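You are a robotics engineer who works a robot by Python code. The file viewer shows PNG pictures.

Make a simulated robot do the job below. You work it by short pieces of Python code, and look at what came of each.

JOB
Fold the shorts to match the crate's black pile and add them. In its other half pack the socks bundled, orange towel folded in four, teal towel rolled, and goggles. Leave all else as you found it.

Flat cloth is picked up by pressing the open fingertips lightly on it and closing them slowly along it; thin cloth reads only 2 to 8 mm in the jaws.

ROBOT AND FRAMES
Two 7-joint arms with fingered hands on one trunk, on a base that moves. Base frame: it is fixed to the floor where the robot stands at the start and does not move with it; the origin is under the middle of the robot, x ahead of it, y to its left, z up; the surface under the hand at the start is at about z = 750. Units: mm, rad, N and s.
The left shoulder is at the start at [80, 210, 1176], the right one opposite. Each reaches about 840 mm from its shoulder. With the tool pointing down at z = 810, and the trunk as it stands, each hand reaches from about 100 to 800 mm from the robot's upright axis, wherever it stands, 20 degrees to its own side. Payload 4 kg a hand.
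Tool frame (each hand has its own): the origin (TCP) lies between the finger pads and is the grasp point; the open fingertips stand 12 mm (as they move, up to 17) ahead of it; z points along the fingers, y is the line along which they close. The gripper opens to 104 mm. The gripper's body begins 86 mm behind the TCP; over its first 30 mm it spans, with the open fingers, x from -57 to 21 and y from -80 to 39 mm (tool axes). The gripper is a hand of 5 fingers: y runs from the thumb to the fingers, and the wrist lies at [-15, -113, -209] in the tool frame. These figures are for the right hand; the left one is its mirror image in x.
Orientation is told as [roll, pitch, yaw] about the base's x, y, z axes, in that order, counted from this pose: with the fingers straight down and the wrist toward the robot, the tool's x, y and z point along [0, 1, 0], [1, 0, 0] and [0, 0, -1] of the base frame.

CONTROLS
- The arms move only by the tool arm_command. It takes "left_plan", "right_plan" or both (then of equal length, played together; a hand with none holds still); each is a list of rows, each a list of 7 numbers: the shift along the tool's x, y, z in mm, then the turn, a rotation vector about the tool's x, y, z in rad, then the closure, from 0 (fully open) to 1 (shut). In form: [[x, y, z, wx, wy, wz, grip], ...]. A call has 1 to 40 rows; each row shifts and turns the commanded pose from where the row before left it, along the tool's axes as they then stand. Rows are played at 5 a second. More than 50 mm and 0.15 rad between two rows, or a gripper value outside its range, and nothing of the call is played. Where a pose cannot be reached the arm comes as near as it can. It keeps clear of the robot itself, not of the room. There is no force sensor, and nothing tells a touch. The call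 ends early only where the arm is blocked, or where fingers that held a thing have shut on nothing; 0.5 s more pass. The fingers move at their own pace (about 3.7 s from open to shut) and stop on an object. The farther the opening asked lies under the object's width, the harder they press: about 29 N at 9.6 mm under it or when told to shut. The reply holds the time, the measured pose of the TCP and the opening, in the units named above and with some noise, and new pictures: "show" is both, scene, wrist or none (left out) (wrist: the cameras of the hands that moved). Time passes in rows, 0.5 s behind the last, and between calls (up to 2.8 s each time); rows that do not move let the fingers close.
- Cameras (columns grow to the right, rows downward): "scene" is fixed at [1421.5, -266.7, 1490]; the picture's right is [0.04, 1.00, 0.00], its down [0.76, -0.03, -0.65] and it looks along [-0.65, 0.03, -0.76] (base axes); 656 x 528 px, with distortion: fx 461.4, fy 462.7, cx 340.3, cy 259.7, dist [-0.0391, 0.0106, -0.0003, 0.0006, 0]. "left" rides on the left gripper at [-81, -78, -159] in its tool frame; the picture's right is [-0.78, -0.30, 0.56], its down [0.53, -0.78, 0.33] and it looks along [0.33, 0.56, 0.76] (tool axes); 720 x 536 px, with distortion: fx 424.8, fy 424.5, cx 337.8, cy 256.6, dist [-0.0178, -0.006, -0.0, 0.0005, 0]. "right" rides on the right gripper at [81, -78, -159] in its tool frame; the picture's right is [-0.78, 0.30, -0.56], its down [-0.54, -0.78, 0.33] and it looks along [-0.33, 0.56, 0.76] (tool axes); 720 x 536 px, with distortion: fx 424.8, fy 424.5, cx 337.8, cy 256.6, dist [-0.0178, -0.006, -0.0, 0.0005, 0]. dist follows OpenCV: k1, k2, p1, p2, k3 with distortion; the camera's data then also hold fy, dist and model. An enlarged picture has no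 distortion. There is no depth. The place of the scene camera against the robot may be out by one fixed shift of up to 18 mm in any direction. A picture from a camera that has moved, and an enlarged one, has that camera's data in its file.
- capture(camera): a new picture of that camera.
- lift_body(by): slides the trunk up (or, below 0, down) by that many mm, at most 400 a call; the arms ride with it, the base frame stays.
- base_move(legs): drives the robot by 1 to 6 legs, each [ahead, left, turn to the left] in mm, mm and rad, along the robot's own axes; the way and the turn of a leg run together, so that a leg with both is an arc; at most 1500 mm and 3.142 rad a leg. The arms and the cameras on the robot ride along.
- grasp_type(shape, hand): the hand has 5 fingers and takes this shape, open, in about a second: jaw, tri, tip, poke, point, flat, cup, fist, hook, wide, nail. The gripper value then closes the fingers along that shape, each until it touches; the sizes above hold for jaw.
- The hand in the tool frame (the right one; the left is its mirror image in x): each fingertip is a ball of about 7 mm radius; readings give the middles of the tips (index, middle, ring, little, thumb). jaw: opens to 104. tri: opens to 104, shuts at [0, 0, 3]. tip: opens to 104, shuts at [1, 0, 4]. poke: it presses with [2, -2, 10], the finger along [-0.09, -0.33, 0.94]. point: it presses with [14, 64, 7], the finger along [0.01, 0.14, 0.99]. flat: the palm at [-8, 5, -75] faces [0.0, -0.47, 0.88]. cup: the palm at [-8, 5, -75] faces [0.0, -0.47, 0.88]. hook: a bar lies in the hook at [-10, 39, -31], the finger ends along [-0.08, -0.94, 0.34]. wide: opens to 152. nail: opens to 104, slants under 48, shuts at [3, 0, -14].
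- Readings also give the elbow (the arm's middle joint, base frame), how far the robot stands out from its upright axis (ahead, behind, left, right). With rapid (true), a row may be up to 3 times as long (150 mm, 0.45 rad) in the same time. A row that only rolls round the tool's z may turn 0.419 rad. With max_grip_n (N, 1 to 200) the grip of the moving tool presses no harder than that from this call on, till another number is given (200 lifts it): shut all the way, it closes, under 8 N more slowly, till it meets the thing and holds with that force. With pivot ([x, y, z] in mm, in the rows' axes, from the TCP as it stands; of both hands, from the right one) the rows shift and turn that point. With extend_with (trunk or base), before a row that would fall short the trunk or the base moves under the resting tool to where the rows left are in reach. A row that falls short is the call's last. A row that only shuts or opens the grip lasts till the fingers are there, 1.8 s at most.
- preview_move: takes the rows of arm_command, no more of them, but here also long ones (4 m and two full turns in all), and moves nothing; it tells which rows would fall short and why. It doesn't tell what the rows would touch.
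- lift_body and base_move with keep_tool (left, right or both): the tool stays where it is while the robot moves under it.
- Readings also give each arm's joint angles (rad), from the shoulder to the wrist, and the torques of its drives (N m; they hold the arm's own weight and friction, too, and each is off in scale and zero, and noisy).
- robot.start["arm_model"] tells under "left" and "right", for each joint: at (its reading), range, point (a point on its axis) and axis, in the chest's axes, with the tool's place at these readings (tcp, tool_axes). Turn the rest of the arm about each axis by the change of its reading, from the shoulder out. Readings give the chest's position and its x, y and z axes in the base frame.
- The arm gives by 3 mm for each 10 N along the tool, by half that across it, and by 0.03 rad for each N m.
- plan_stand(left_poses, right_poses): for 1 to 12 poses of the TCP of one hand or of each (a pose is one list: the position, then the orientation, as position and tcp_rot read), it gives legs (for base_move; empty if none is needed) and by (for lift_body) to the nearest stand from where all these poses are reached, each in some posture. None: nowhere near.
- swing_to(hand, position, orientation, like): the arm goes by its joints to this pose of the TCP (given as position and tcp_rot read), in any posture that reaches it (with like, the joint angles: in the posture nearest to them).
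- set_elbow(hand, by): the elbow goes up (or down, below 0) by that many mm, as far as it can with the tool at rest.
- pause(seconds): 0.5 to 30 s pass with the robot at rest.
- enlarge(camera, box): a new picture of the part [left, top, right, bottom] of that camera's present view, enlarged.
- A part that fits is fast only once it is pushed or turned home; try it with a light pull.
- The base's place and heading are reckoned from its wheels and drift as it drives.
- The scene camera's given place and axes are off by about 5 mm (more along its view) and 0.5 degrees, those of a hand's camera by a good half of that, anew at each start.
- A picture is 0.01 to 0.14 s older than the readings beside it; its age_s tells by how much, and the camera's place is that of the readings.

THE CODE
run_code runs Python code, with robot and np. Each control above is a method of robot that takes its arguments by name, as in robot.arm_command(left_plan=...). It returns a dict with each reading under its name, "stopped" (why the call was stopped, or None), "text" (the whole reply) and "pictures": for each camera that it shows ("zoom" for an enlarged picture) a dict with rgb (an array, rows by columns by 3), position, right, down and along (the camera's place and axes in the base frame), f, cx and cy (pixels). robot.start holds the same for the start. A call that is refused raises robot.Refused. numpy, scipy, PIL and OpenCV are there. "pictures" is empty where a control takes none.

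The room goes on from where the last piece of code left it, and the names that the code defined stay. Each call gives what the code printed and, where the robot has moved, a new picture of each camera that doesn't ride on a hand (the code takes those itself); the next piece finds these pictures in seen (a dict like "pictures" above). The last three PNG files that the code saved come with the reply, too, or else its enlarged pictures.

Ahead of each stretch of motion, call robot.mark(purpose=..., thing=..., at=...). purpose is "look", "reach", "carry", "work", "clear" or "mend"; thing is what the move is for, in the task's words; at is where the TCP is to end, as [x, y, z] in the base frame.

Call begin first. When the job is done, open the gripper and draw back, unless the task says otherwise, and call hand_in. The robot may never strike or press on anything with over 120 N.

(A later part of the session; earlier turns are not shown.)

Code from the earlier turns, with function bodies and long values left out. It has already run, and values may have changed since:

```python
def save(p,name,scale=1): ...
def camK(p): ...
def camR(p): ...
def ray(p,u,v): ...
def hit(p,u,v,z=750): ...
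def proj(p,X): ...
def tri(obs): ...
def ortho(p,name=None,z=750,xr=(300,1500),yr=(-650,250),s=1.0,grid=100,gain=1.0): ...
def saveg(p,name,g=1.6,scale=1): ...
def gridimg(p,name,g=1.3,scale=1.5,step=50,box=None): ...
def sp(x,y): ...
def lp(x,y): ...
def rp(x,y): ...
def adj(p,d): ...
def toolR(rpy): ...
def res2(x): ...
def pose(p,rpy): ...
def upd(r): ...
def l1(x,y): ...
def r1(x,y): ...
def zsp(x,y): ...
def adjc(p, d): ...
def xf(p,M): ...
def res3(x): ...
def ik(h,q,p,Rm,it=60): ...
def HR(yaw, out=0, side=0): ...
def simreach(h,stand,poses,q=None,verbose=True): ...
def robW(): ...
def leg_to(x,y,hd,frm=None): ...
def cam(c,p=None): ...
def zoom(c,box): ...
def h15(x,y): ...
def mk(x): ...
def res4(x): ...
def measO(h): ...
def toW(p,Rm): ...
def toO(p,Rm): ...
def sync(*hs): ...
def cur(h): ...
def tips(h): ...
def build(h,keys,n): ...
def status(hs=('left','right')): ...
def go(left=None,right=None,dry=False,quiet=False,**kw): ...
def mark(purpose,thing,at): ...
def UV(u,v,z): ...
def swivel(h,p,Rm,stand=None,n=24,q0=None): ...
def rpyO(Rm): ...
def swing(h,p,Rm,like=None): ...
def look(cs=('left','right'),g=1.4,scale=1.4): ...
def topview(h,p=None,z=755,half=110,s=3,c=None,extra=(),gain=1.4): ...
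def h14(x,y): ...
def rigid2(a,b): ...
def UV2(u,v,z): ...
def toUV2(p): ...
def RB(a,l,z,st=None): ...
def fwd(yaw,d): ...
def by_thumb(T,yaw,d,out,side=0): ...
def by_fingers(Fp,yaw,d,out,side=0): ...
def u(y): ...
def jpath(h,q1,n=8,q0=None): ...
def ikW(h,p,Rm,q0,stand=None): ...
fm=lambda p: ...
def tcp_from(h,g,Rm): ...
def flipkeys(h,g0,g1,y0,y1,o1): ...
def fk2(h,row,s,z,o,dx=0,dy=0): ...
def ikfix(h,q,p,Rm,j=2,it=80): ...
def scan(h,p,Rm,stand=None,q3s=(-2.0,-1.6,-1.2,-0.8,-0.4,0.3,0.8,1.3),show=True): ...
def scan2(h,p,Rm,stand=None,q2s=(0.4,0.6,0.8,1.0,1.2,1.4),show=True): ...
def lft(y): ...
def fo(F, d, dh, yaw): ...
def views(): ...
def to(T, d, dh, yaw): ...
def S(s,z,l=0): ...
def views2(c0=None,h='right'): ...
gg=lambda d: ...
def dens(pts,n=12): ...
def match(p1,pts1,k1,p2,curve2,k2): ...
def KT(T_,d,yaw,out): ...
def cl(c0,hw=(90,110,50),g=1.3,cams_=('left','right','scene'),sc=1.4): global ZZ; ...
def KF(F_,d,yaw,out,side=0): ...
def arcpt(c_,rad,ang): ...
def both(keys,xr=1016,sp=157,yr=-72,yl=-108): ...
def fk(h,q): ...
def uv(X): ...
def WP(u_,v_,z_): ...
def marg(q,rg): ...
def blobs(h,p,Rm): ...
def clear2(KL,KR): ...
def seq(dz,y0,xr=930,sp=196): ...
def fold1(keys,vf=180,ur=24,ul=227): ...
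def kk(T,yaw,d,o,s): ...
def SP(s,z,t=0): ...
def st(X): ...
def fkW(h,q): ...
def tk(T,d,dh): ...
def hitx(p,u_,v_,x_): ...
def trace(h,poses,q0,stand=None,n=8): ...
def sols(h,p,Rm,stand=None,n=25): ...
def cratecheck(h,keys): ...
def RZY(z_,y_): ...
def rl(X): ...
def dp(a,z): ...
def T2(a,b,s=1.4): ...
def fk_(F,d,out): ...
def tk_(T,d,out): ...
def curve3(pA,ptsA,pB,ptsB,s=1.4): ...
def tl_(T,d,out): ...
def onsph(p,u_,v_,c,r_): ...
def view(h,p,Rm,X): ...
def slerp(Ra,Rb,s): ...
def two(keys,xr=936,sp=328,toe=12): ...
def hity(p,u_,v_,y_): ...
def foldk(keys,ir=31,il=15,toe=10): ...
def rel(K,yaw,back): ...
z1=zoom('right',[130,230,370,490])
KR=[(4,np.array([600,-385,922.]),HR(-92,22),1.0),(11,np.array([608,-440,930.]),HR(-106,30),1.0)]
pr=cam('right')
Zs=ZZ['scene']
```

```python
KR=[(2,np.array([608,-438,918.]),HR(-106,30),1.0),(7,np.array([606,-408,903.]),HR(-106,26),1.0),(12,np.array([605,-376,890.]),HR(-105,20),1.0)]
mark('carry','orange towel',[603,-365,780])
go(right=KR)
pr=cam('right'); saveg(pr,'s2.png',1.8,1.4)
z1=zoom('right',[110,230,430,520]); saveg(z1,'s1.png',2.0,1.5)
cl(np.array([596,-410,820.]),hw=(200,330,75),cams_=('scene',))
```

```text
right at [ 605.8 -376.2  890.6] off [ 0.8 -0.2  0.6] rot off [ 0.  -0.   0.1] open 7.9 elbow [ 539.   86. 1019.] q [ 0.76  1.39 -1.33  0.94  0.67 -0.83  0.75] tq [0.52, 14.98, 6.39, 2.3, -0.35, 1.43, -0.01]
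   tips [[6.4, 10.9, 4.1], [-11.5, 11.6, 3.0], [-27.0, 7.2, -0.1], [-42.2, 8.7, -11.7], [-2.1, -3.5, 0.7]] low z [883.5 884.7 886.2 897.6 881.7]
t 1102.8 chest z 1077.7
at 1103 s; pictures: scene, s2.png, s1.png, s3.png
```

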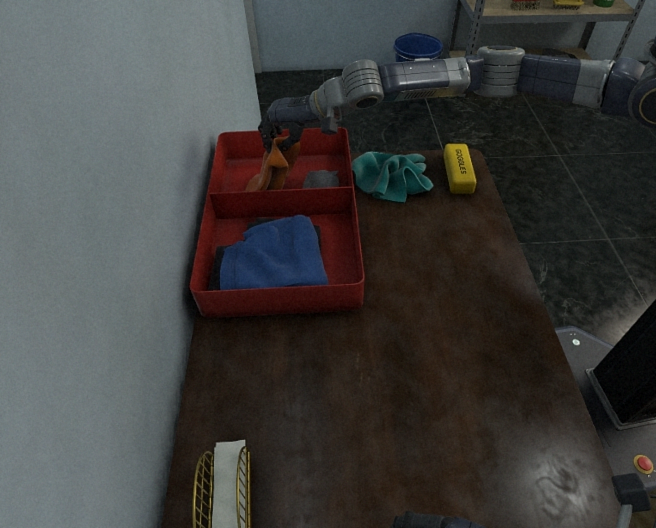

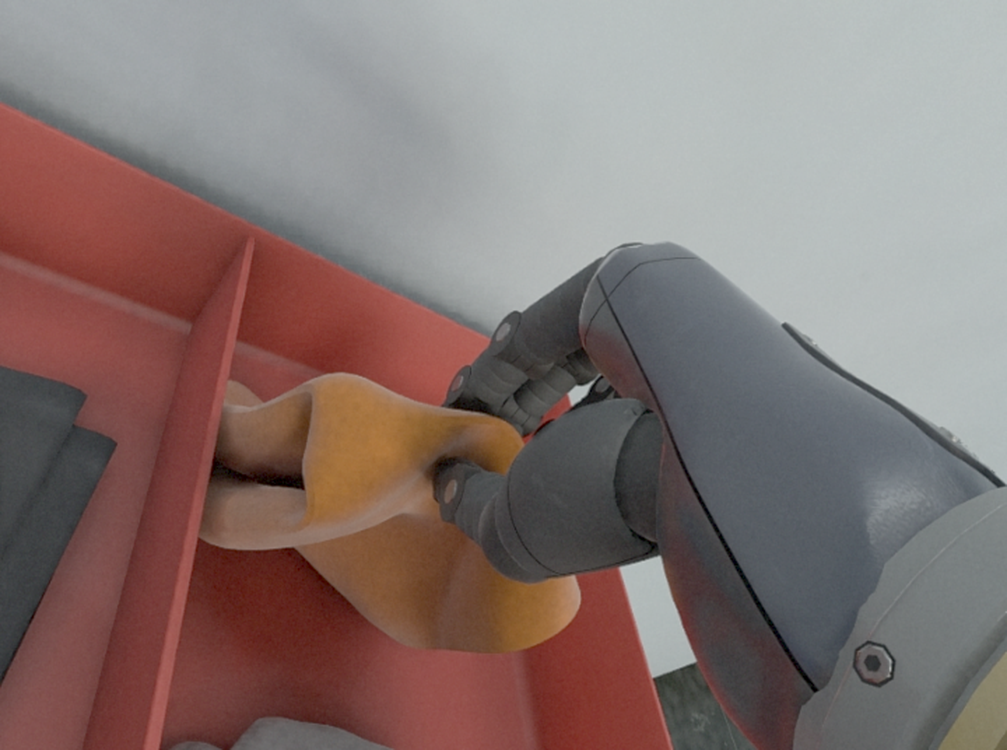

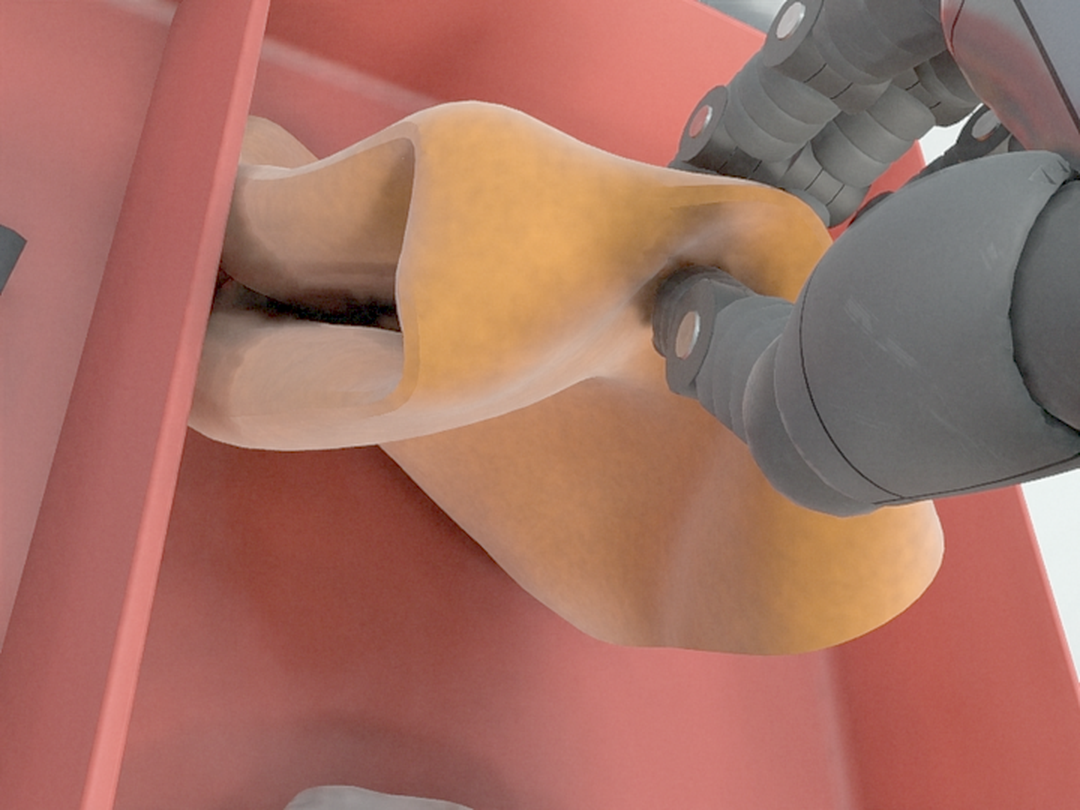

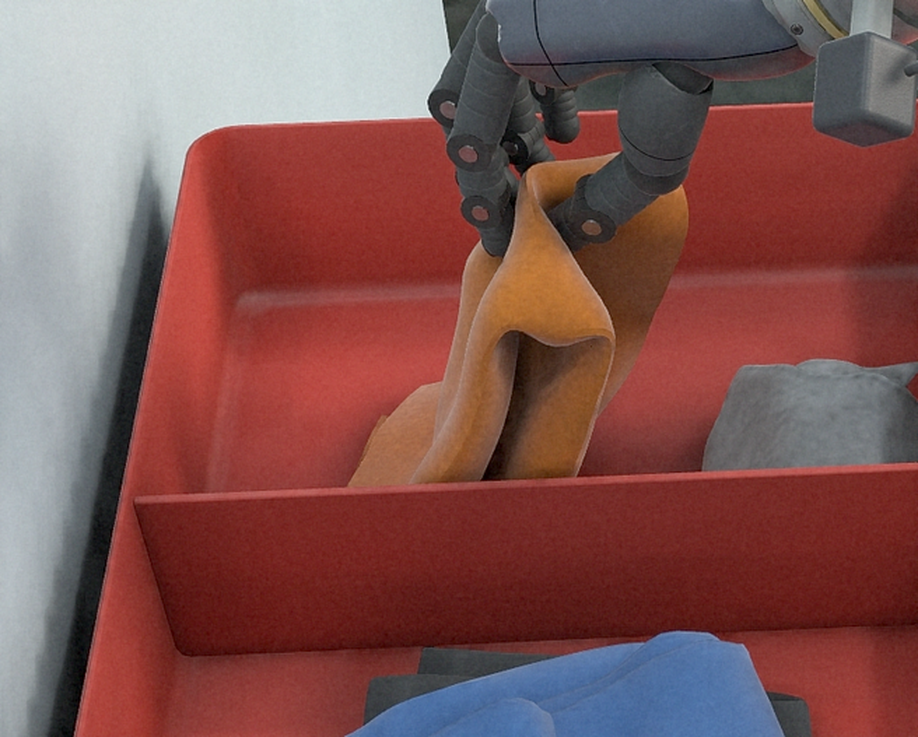

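```python
KR=[(4,np.array([600,-358,868.]),HR(-101,22),1.0),(8,np.array([596,-348,840.]),HR(-96,25),1.0)]
go(right=KR,dry=True); print(cratecheck('right',KR))
go(right=KR)
pr=cam('right'); saveg(pr,'s2.png',1.8,1.4)
cl(np.array([596,-410,800.]),hw=(200,330,65),cams_=('scene',))
```

```text
right max step 7.8 rot 0.025
every row is in reach
right fingertips at the last pose, as now bent (base frame): [[638.0, -364.0, 841.0], [621.0, -363.0, 843.0], [605.0, -356.0, 843.0], [591.0, -352.0, 855.0], [631.0, -348.0, 838.0]]
right model: max err 0.3 lowest elbow [512. 131. 976.] last elbow [512. 131. 976.] q [ 0.94  1.23 -1.39  1.08  0.62 -0.58  0.66]
(np.float64(48.5), 'row', 8, 'blob', 9, 'wall', 1)
right at [ 596.6 -347.9  840.2] off [0.6 0.1 0.2] rot off [-0.2 -0.1 -0.1] open 7.9 elbow [509. 134. 976.] q [ 0.95  1.24 -1.4   1.1   0.61 -0.59  0.68] tq [0.28, 13.87, 6.78, 3.82, -0.22, 1.48, -0.02]
   tips [[6.4, 10.9, 4.1], [-11.5, 11.6, 3.0], [-27.0, 7.2, -0.1], [-42.2, 8.7, -11.7], [-2.1, -3.5, 0.7]] low z [834.2 835.4 836.3 847.4 831.1]
t 1104.8 chest z 1078.4
at 1105 s; pictures: scene, s2.png, s3.png
```

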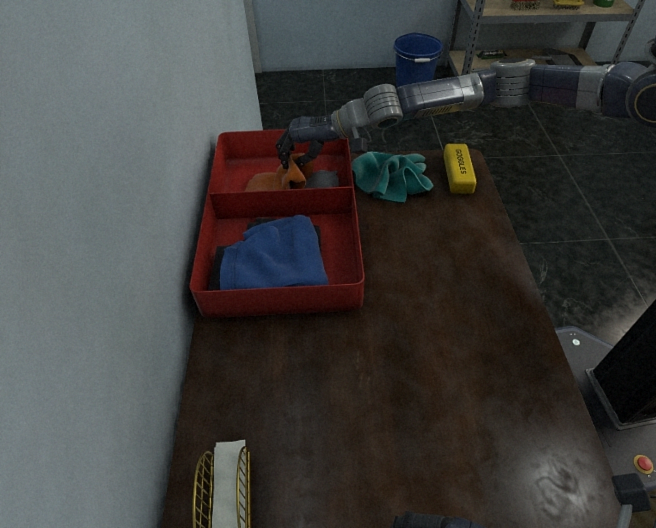

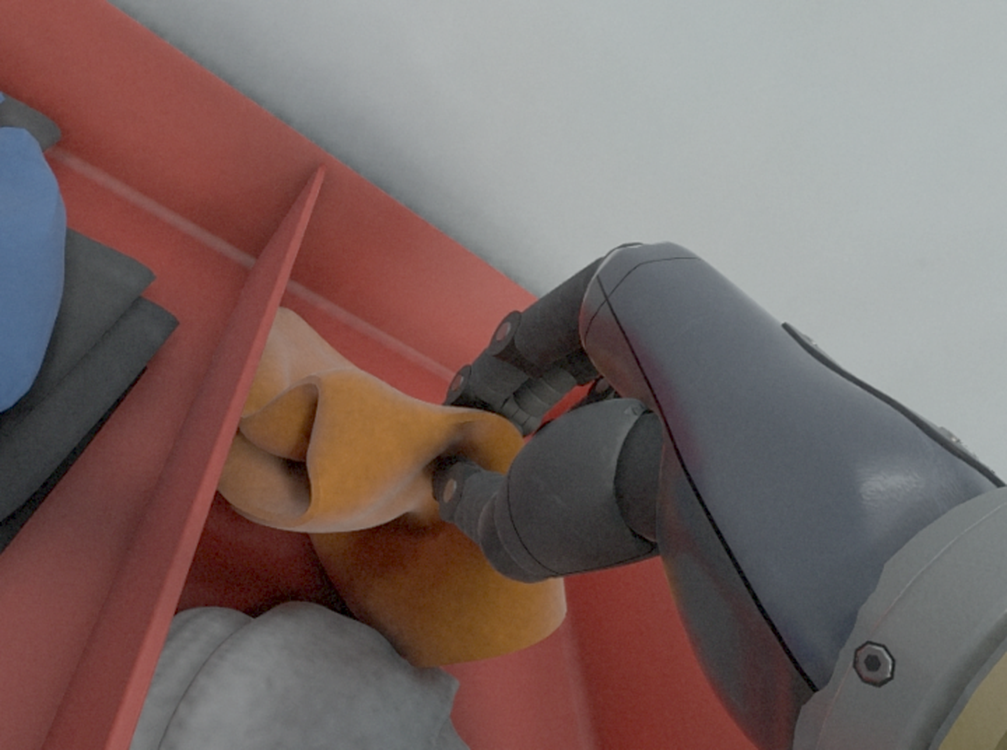

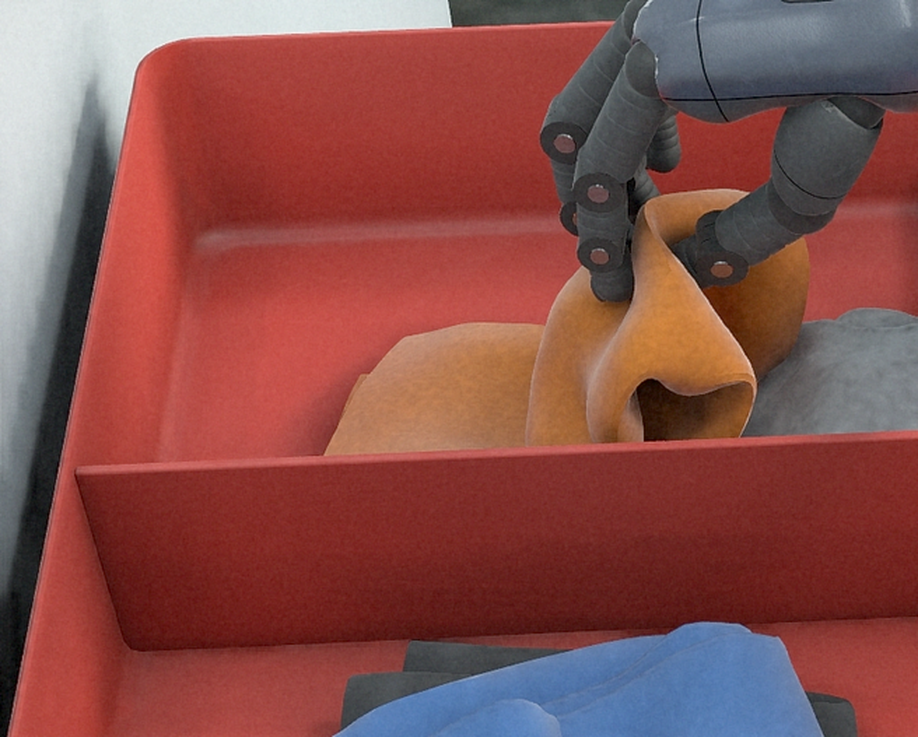

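```python
KR=[(4,np.array([596,-354,820.]),HR(-92,32),1.0),(9,np.array([597,-366,797.]),HR(-88,36),1.0)]
go(right=KR,dry=True); print(cratecheck('right',KR))
go(right=KR)
pr=cam('right'); saveg(pr,'s2.png',1.8,1.4)
cl(np.array([596,-420,790.]),hw=(200,330,60),cams_=('scene',))
```

```text
right max step 5.3 rot 0.035
every row is in reach
right fingertips at the last pose, as now bent (base frame): [[641.0, -381.0, 801.0], [624.0, -382.0, 802.0], [608.0, -377.0, 802.0], [592.0, -373.0, 812.0], [632.0, -367.0, 794.0]]
right model: max err 0.3 lowest elbow [520. 143. 945.] last elbow [521. 141. 945.] q [ 0.94  1.11 -1.45  0.92  0.53 -0.14  0.63]
(np.float64(10.9), 'row', 9, 'blob', 4, 'wall', 2)
right at [ 597.8 -365.7  798.4] off [0.8 0.3 1.4] rot off [-0.1  0.1  0.2] open 8.2 elbow [519. 144. 944.] q [ 0.95  1.11 -1.44  0.94  0.53 -0.15  0.62] tq [0.36, 13.14, 5.24, 3.67, -0.04, 1.16, -0.02]
   tips [[6.3, 11.6, 4.2], [-11.5, 11.6, 3.0], [-27.0, 7.2, -0.1], [-42.2, 8.7, -11.7], [-1.7, -5.2, -0.1]] low z [794.8 795.8 795.8 806.  788.4]
t 1107.2 chest z 1078.4
at 1107 s; pictures: scene, s2.png, s3.png
```

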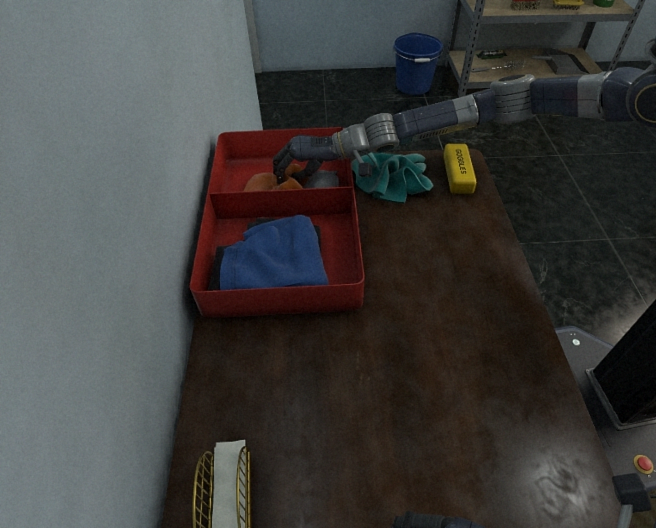

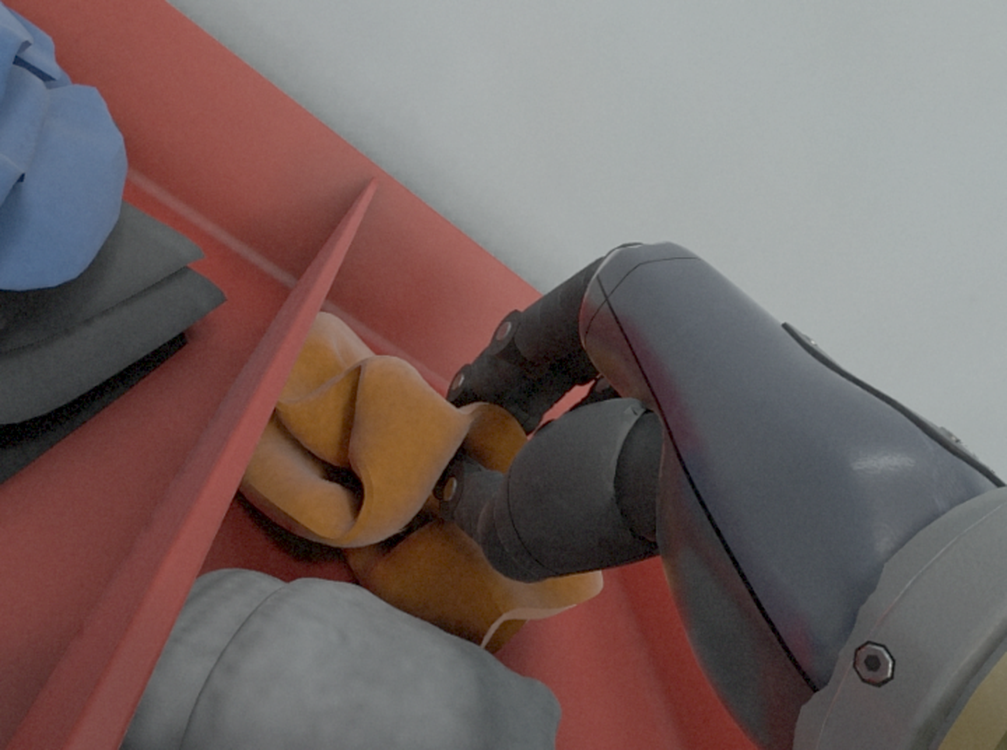

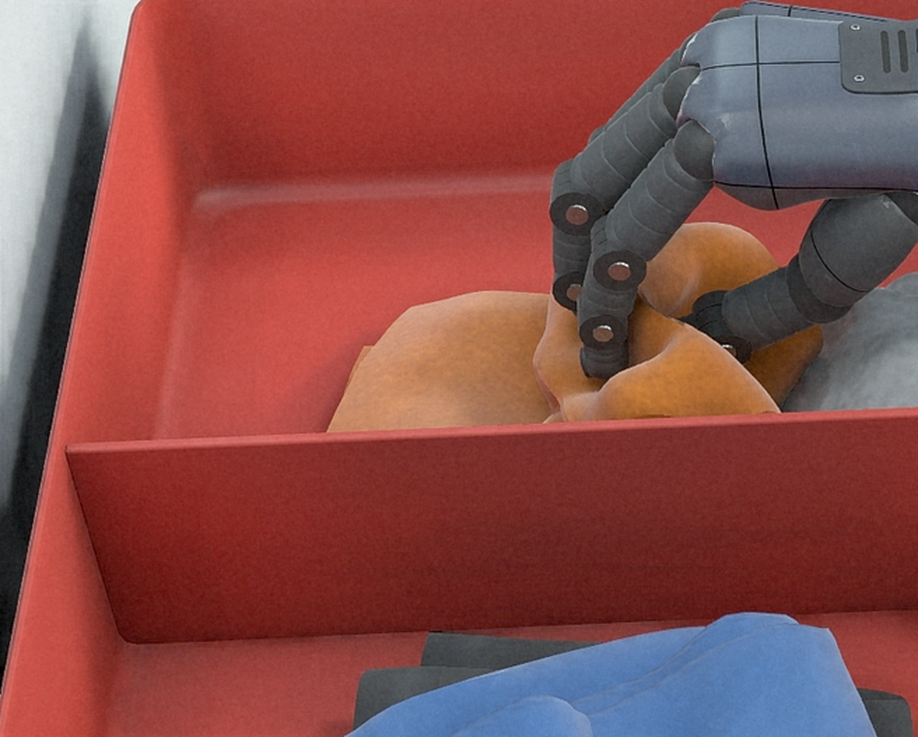

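```python
KR=[(4,np.array([596,-348,822.]),HR(-89,32),1.0),(9,np.array([595,-316,812.]),HR(-88,28),1.0)]
go(right=KR,dry=True); print(cratecheck('right',KR))
go(right=KR)
pr=cam('right'); saveg(pr,'s2.png',1.8,1.4)
cl(np.array([596,-390,790.]),hw=(200,330,60),cams_=('scene',))
```

```text
right max step 10.3 rot 0.018
every row is in reach
right fingertips at the last pose, as now bent (base frame): [[638.0, -332.0, 814.0], [621.0, -333.0, 815.0], [604.0, -328.0, 816.0], [589.0, -325.0, 827.0], [630.0, -316.0, 810.0]]
right model: max err 0.3 lowest elbow [516. 142. 954.] last elbow [485. 167. 981.] q [ 1.09  1.24 -1.6   1.17  0.71 -0.35  0.62]
(np.float64(18.9), 'row', 1, 'blob', 4, 'wall', 2)
right at [ 596.1 -316.2  812.7] off [ 1.1 -0.2  0.7] rot off [ 0.2 -0.1 -0.2] open 8.2 elbow [484. 168. 980.] q [ 1.1   1.24 -1.59  1.2   0.7  -0.36  0.63] tq [0.49, 13.02, 7.25, 2.98, -0.1, 1.28, 0.02]
   tips [[6.3, 11.6, 4.2], [-11.5, 11.6, 3.0], [-27.0, 7.2, -0.1], [-42.2, 8.7, -11.7], [-0.8, -4.3, 1.0]] low z [807.4 808.4 809.1 820.  802.8]
t 1109.4 chest z 1078.0
at 1110 s; pictures: scene, s2.png, s3.png
```

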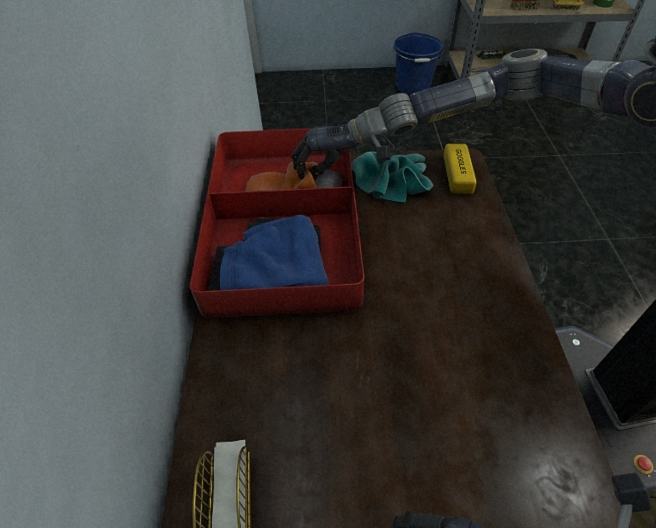

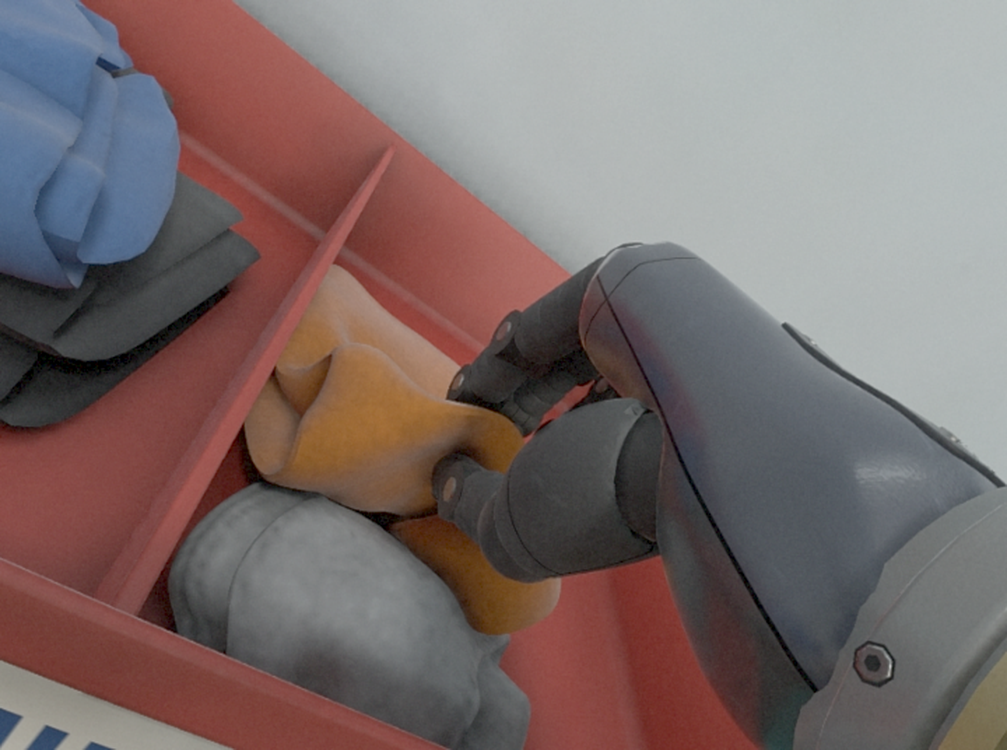

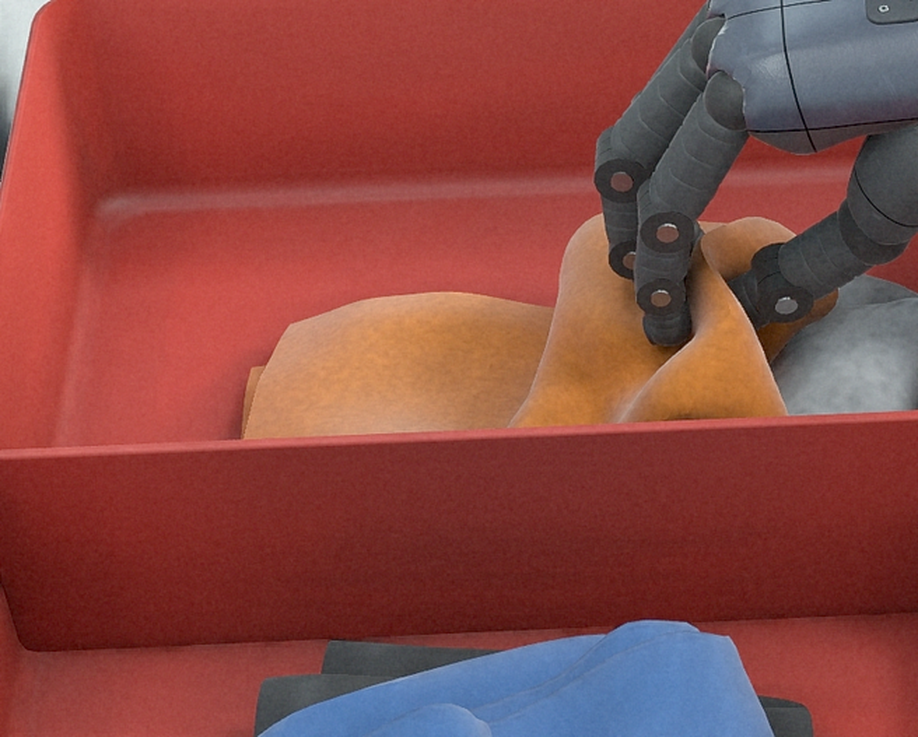

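```python
p,Rm=cur('right')
KR=[(4,p+[0,4,2],HR(-88,24),gg(44)),(7,p+[-2,6,28],HR(-88,16),gg(48)),(12,np.array([585,-345,880.]),HR(-88,6),gg(40))]
go(right=KR,dry=True); print(cratecheck('right',KR))
mark('clear','orange towel',KR[-1][1])
go(right=KR,max_grip_n=200)
pr=cam('right'); saveg(pr,'s2.png',1.8,1.4)
cl(np.array([596,-390,790.]),hw=(200,330,60),cams_=('scene',))
```

```text
right max step 13.7 rot 0.047
every row is in reach
right fingertips at the last pose, as now bent (base frame): [[629.0, -361.0, 878.0], [612.0, -362.0, 879.0], [595.0, -358.0, 881.0], [580.0, -360.0, 893.0], [621.0, -345.0, 879.0]]
right model: max err 0.1 lowest elbow [484. 165. 988.] last elbow [ 529.   88. 1079.] q [ 0.79  1.57 -1.59  0.72  1.57 -0.81  0.03]
(np.float64(21.5), 'row', 4, 'blob', 9, 'wall', 2)
right at [ 585.8 -345.2  880.9] off [ 0.8 -0.2  0.9] rot off [-0.1 -0.  -0. ] open 28.3 elbow [ 525.   90. 1080.] q [ 0.8   1.58 -1.58  0.75  1.55 -0.81  0.05] tq [0.05, 15.51, 5.15, -0.59, 0.03, 1.46, 0.05]
   tips [[5.8, 19.9, 4.4], [-11.3, 20.8, 4.3], [-27.1, 19.9, 0.2], [-41.8, 21.9, -12.4], [0.3, -21.2, 3.3]] low z [871.6 871.8 875.8 888.5 868.4]
t 1113.0 chest z 1077.7
at 1113 s; pictures: scene, s2.png, s3.png
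```

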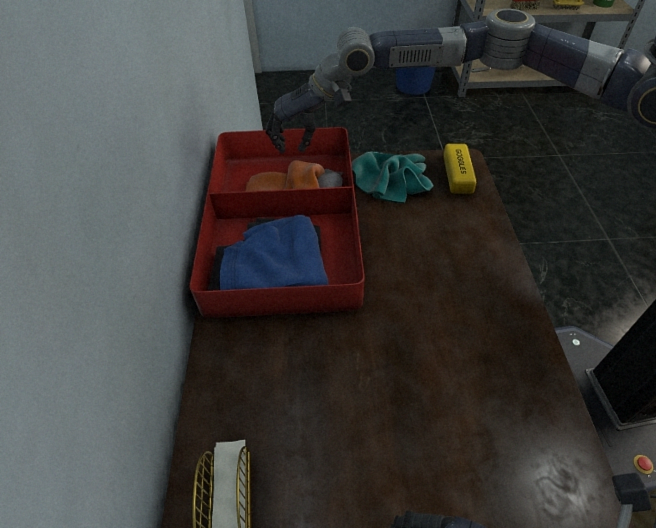

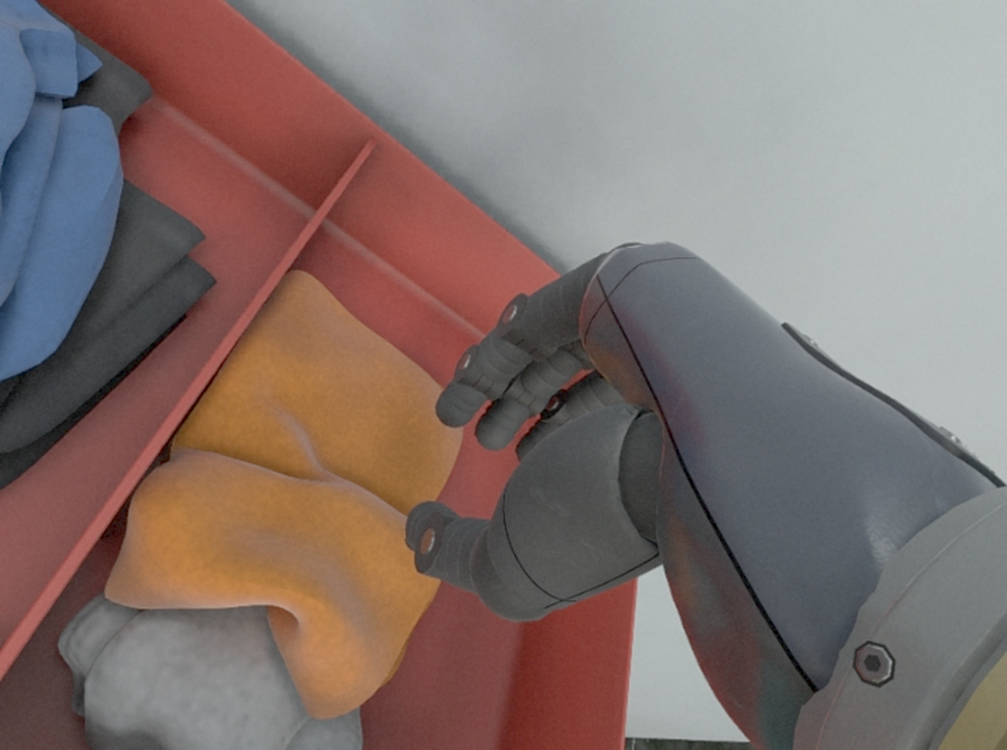

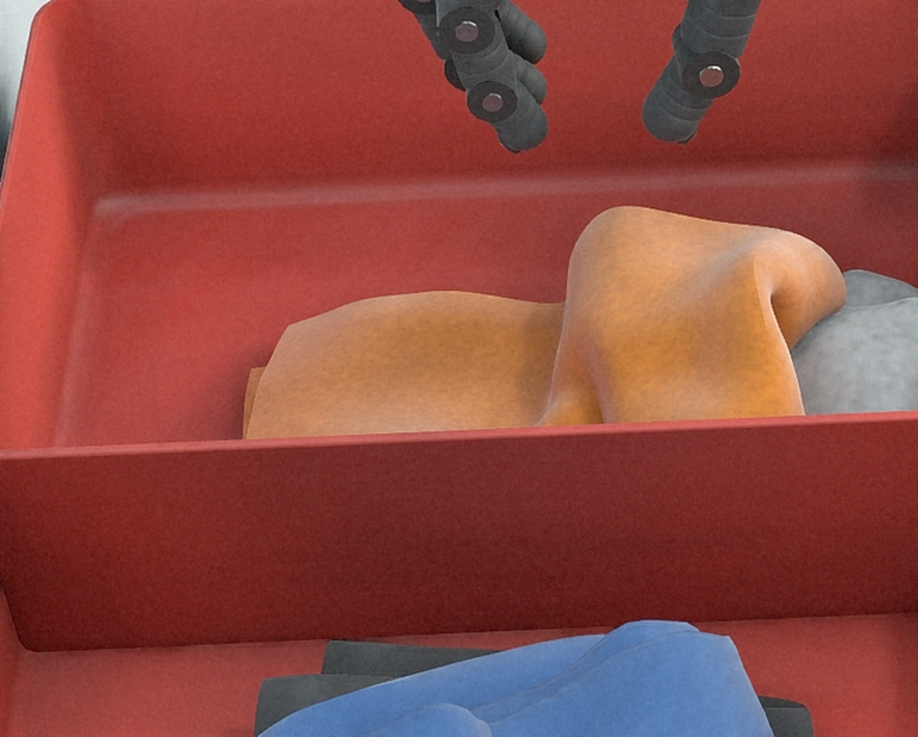

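```python
Zs=ZZ['scene']
for nm,(a,b,zz) in dict(creaseL=(180,448,772),creaseM=(325,478,772),creaseR=(405,515,772),farL=(297,270,772),farM=(400,350,770),farR=(462,432,762),openMid=(437,500,765),foldL=(108,600,785),foldM=(270,606,800),foldR=(330,718,790),wallfoot=(400,275,755)).items():
    print(nm,hit(pr,a/1.4,b/1.4,zz).round())
print(tri([(pr,108/1.4,600/1.4),(cam('scene'),316,189)]))
print('notch',tri([(pr,290/1.4,607/1.4),(Zs,755/1.4,262/1.4)]),'foldR',tri([(pr,335/1.4,717/1.4),(Zs,845/1.4,290/1.4)]))
z1=zoom('right',[60,170,360,536]); saveg(z1,'s1.png',1.9,1.6)
```

```text
creaseL [ 658. -348.  772.]
creaseM [ 597. -369.  772.]
creaseR [ 552. -374.  772.]
farL [ 662. -463.  772.]
farM [ 590. -461.  770.]
farR [ 532. -443.  762.]
openMid [ 534. -394.  765.]
foldL [ 649. -285.  785.]
foldM [ 601. -303.  800.]
foldR [ 559. -280.  790.]
wallfoot [ 608. -524.  755.]
(array([ 649.93480669, -287.57502579,  812.47695429]), [np.float64(6.362191406143003), np.float64(6.362191406142867)])
notch (array([ 604.20296085, -298.45685275,  835.30511154]), [np.float64(1.6137436370035634), np.float64(1.6137436370035658)]) foldR (array([ 556.83992105, -277.52876138,  787.79422695]), [np.float64(3.2414039566133357), np.float64(3.241403956613435)])
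at 1113 s; pictures: s1.png
```

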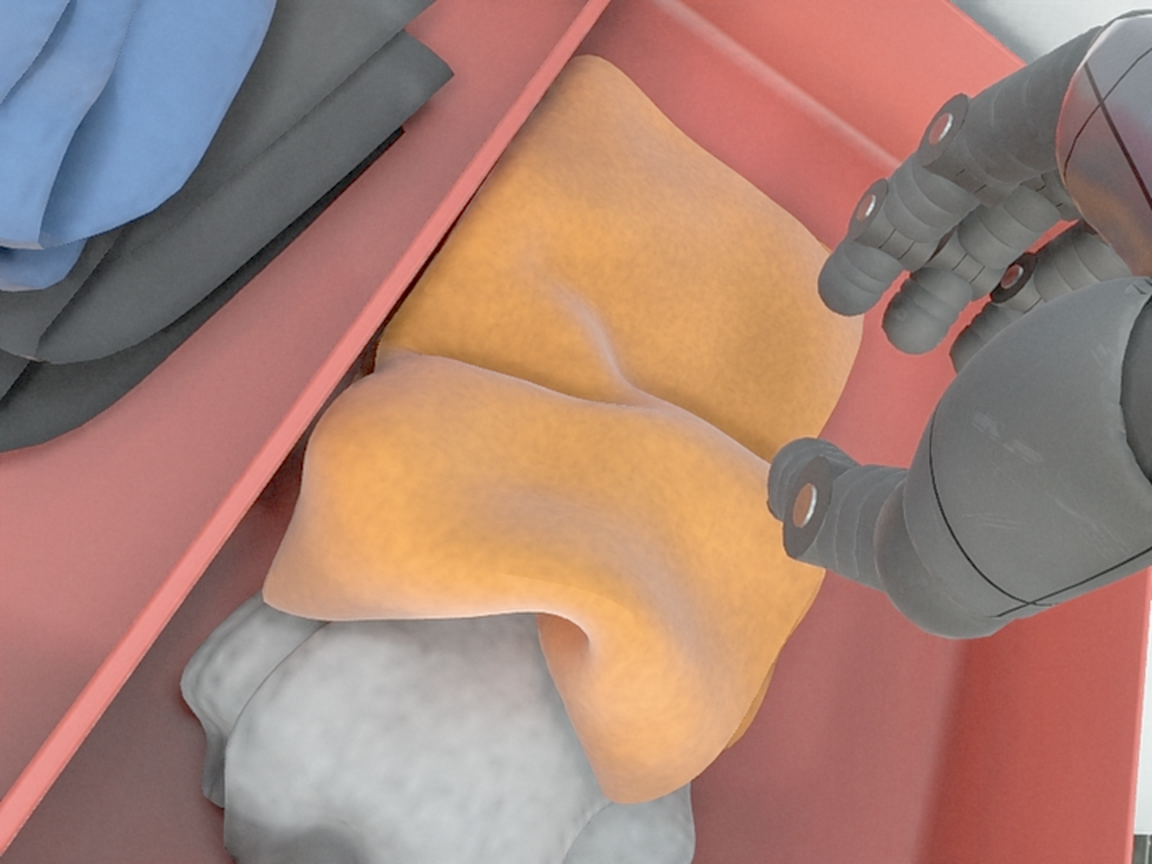

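```python
KR=[(4,np.array([604,-384,845.]),HR(-104,14),gg(20)),(8,np.array([606,-390,800.]),HR(-104,15),1.0),(12,np.array([606,-388,777.]),HR(-104,16),1.0)]
K2=KR+[(20,np.array([606,-436,777.]),HR(-102,27),1.0)]
go(right=K2,dry=True); print(cratecheck('right',K2))
```

```text
right max step 16.9 rot 0.078
every row is in reach
right fingertips at the last pose, as now bent (base frame): [[648.0, -460.0, 783.0], [631.0, -458.0, 783.0], [616.0, -452.0, 787.0], [602.0, -446.0, 798.0], [648.0, -422.0, 765.0]]
right model: max err 0.3 lowest elbow [ 614.   42. 1012.] last elbow [ 614.   42. 1012.] q [ 0.47  1.33 -1.88  0.34  0.83 -0.23  1.03]
(np.float64(24.0), 'row', 11, 'blob', 9, 'wall', 1)
at 1113 s; pictures: scene
```

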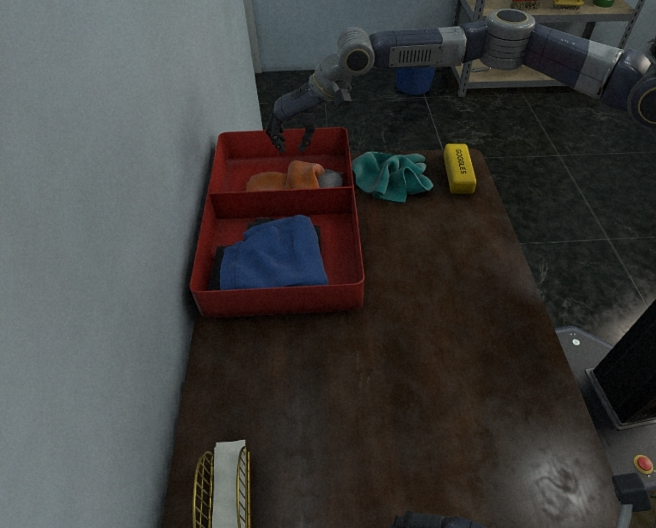

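```python
mark('work','orange towel',[606,-436,777])
go(right=KR)
pr=cam('right'); saveg(pr,'s2.png',1.8,1.4)
cl(np.array([596,-390,790.]),hw=(200,330,60),cams_=('scene',))
```

```text
right at [ 607.2 -388.1  778.6] off [ 1.2 -0.1  1.6] rot off [-0.  -0.1 -0.2] open 0.0 elbow [ 568.   60. 1038.] q [ 0.63  1.42 -1.84  0.66  0.99 -0.5   0.89] tq [0.06, 14.31, 3.9, -1.76, -0.12, 0.59, -0.04]
   tips [[7.3, 0.0, 3.1], [-7.5, 4.0, 4.3], [-26.5, 0.6, 0.0], [-42.6, 1.3, -12.1], [-1.0, 1.7, 0.3]] low z [768.6 768.6 771.7 783.5 771.8]
t 1115.8 chest z 1078.3
at 1117 s; pictures: scene, s2.png, s3.png
```

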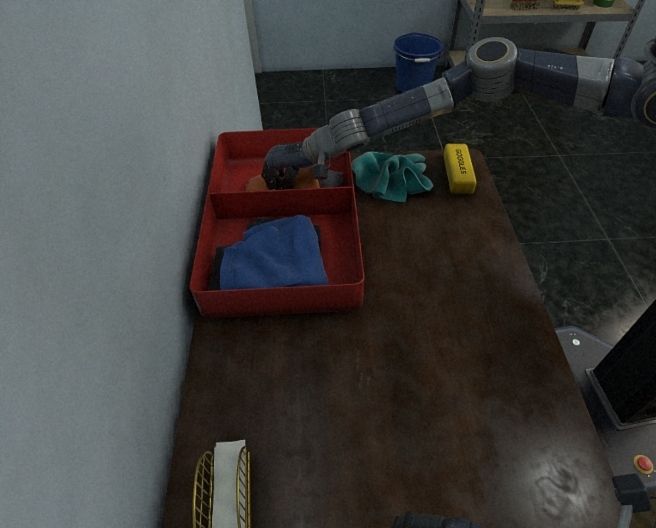

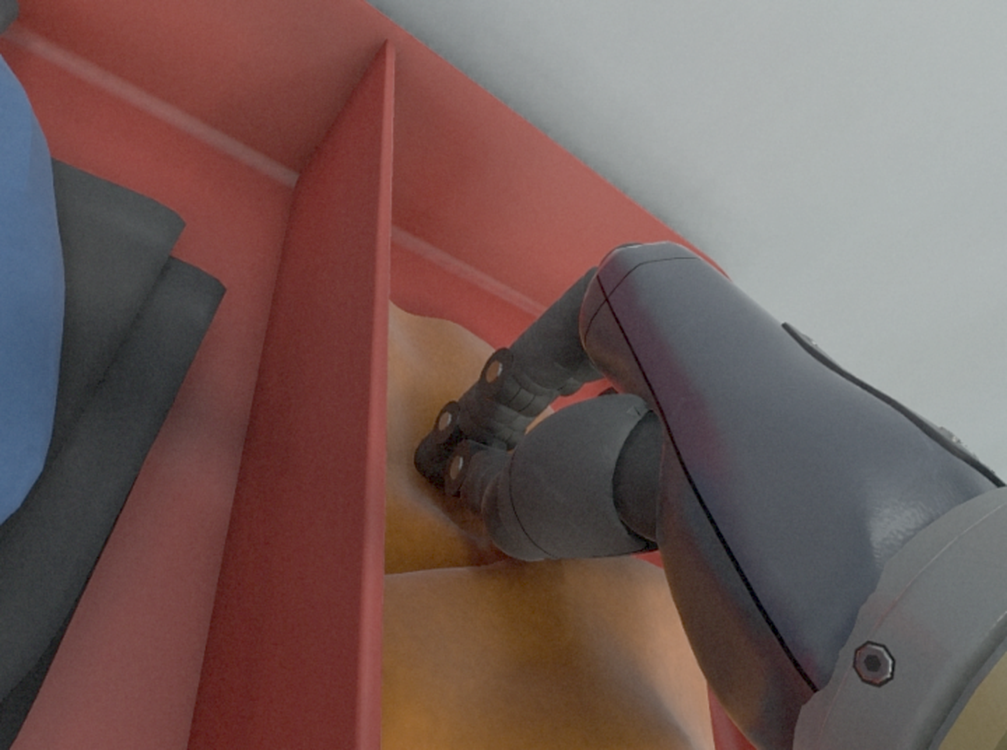

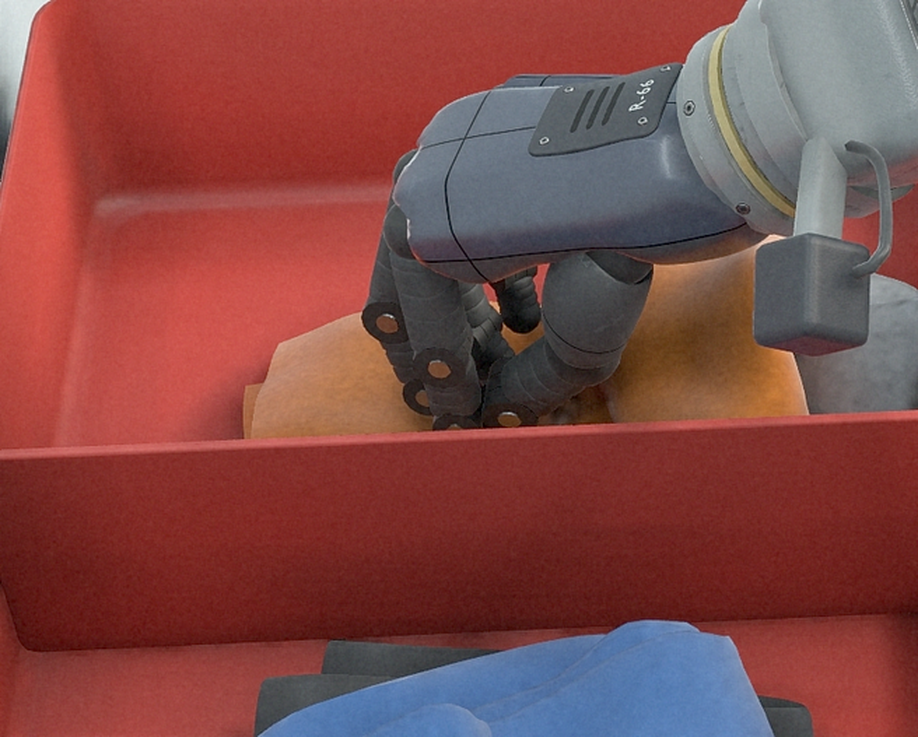

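```python
KR=[(1,np.array([606,-389,776.]),HR(-104,16),1.0),(10,np.array([603,-436,776.]),HR(-102,27),1.0)]
go(right=KR)
pr=cam('right'); saveg(pr,'s2.png',1.8,1.4)
cl(np.array([596,-410,790.]),hw=(200,330,65),cams_=('scene',))
```

```text
right at [ 603.6 -436.1  777.2] off [ 0.6 -0.1  1.2] rot off [ 0.3  0.3 -0.2] open 0.0 elbow [ 608.   45. 1011.] q [ 0.48  1.33 -1.82  0.36  0.77 -0.25  1.03] tq [-0.08, 14.67, 2.08, -1.67, -0.19, 0.83, 0.07]
   tips [[6.9, 0.1, 3.6], [-9.7, 3.3, 4.5], [-26.5, 0.6, 0.0], [-42.6, 1.3, -12.1], [-1.2, 3.0, 0.3]] low z [767.  767.7 770.6 781.9 771.3]
t 1121.1 chest z 1078.2
at 1122 s; pictures: scene, s2.png, s3.png
```

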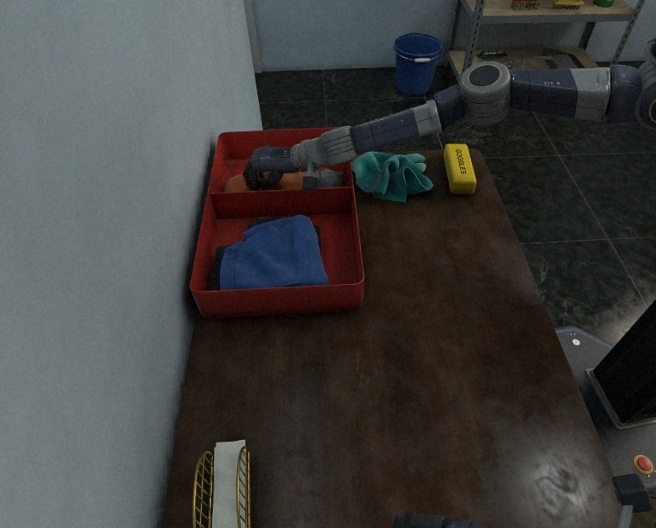

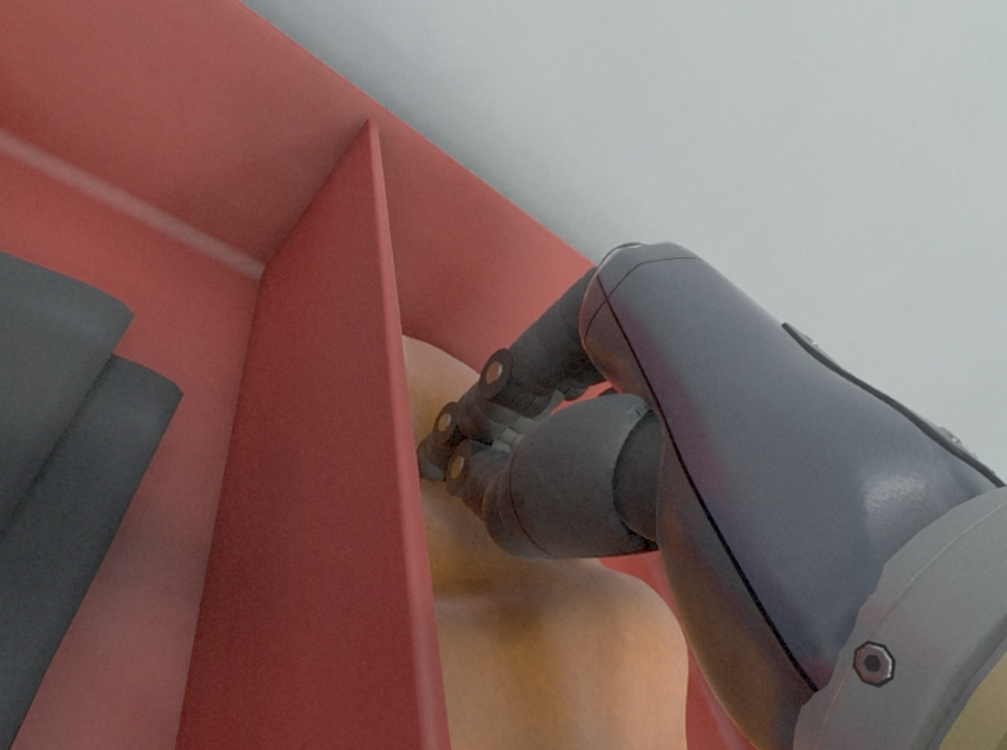

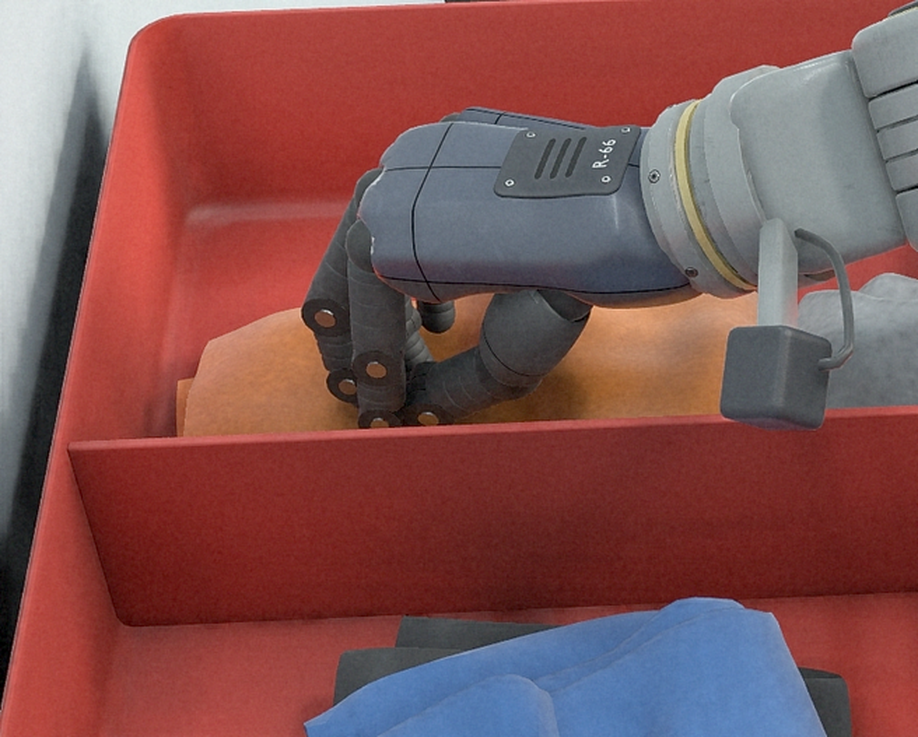

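```python
KR=[(4,np.array([600,-425,815.]),HR(-100,27),gg(26)),(11,np.array([560,-345,890.]),HR(-88,8),gg(50))]
go(right=KR,dry=True); print(cratecheck('right',KR))
mark('clear','orange towel',KR[-1][1])
go(right=KR)
pr=cam('right'); saveg(pr,'s2.png',1.8,1.4)
z1=zoom('right',[40,140,360,536]); saveg(z1,'s1.png',1.9,1.6)
cl(np.array([596,-400,790.]),hw=(200,330,60),cams_=('scene',))
```

```text
right max step 21.6 rot 0.056
every row is in reach
right fingertips at the last pose, as now bent (base frame): [[604.0, -349.0, 887.0], [588.0, -354.0, 887.0], [570.0, -352.0, 890.0], [554.0, -352.0, 902.0], [596.0, -353.0, 891.0]]
right model: max err 0.2 lowest elbow [ 607.   45. 1014.] last elbow [ 521.   96. 1089.] q [ 0.83  1.6  -1.64  0.7   1.68 -0.77 -0.06]
(np.float64(28.0), 'row', 1, 'blob', 9, 'wall', 1)
right at [ 561.  -345.1  890.7] off [ 1.  -0.1  0.7] rot off [-0.   0.2  0.1] open 36.6 elbow [ 516.   99. 1093.] q [ 0.84  1.62 -1.66  0.74  1.68 -0.76 -0.03] tq [0.02, 15.34, 5.72, -1.49, 0.04, 1.42, 0.05]
   tips [[6.3, 24.6, 3.8], [-11.0, 24.9, 3.7], [-27.5, 26.2, 0.2], [-42.2, 27.0, -11.8], [-0.1, -24.9, 3.4]] low z [883.3 883.6 887.3 899.3 876.9]
t 1127.0 chest z 1077.8
at 1127 s; pictures: scene, s2.png, s1.png, s3.png
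```

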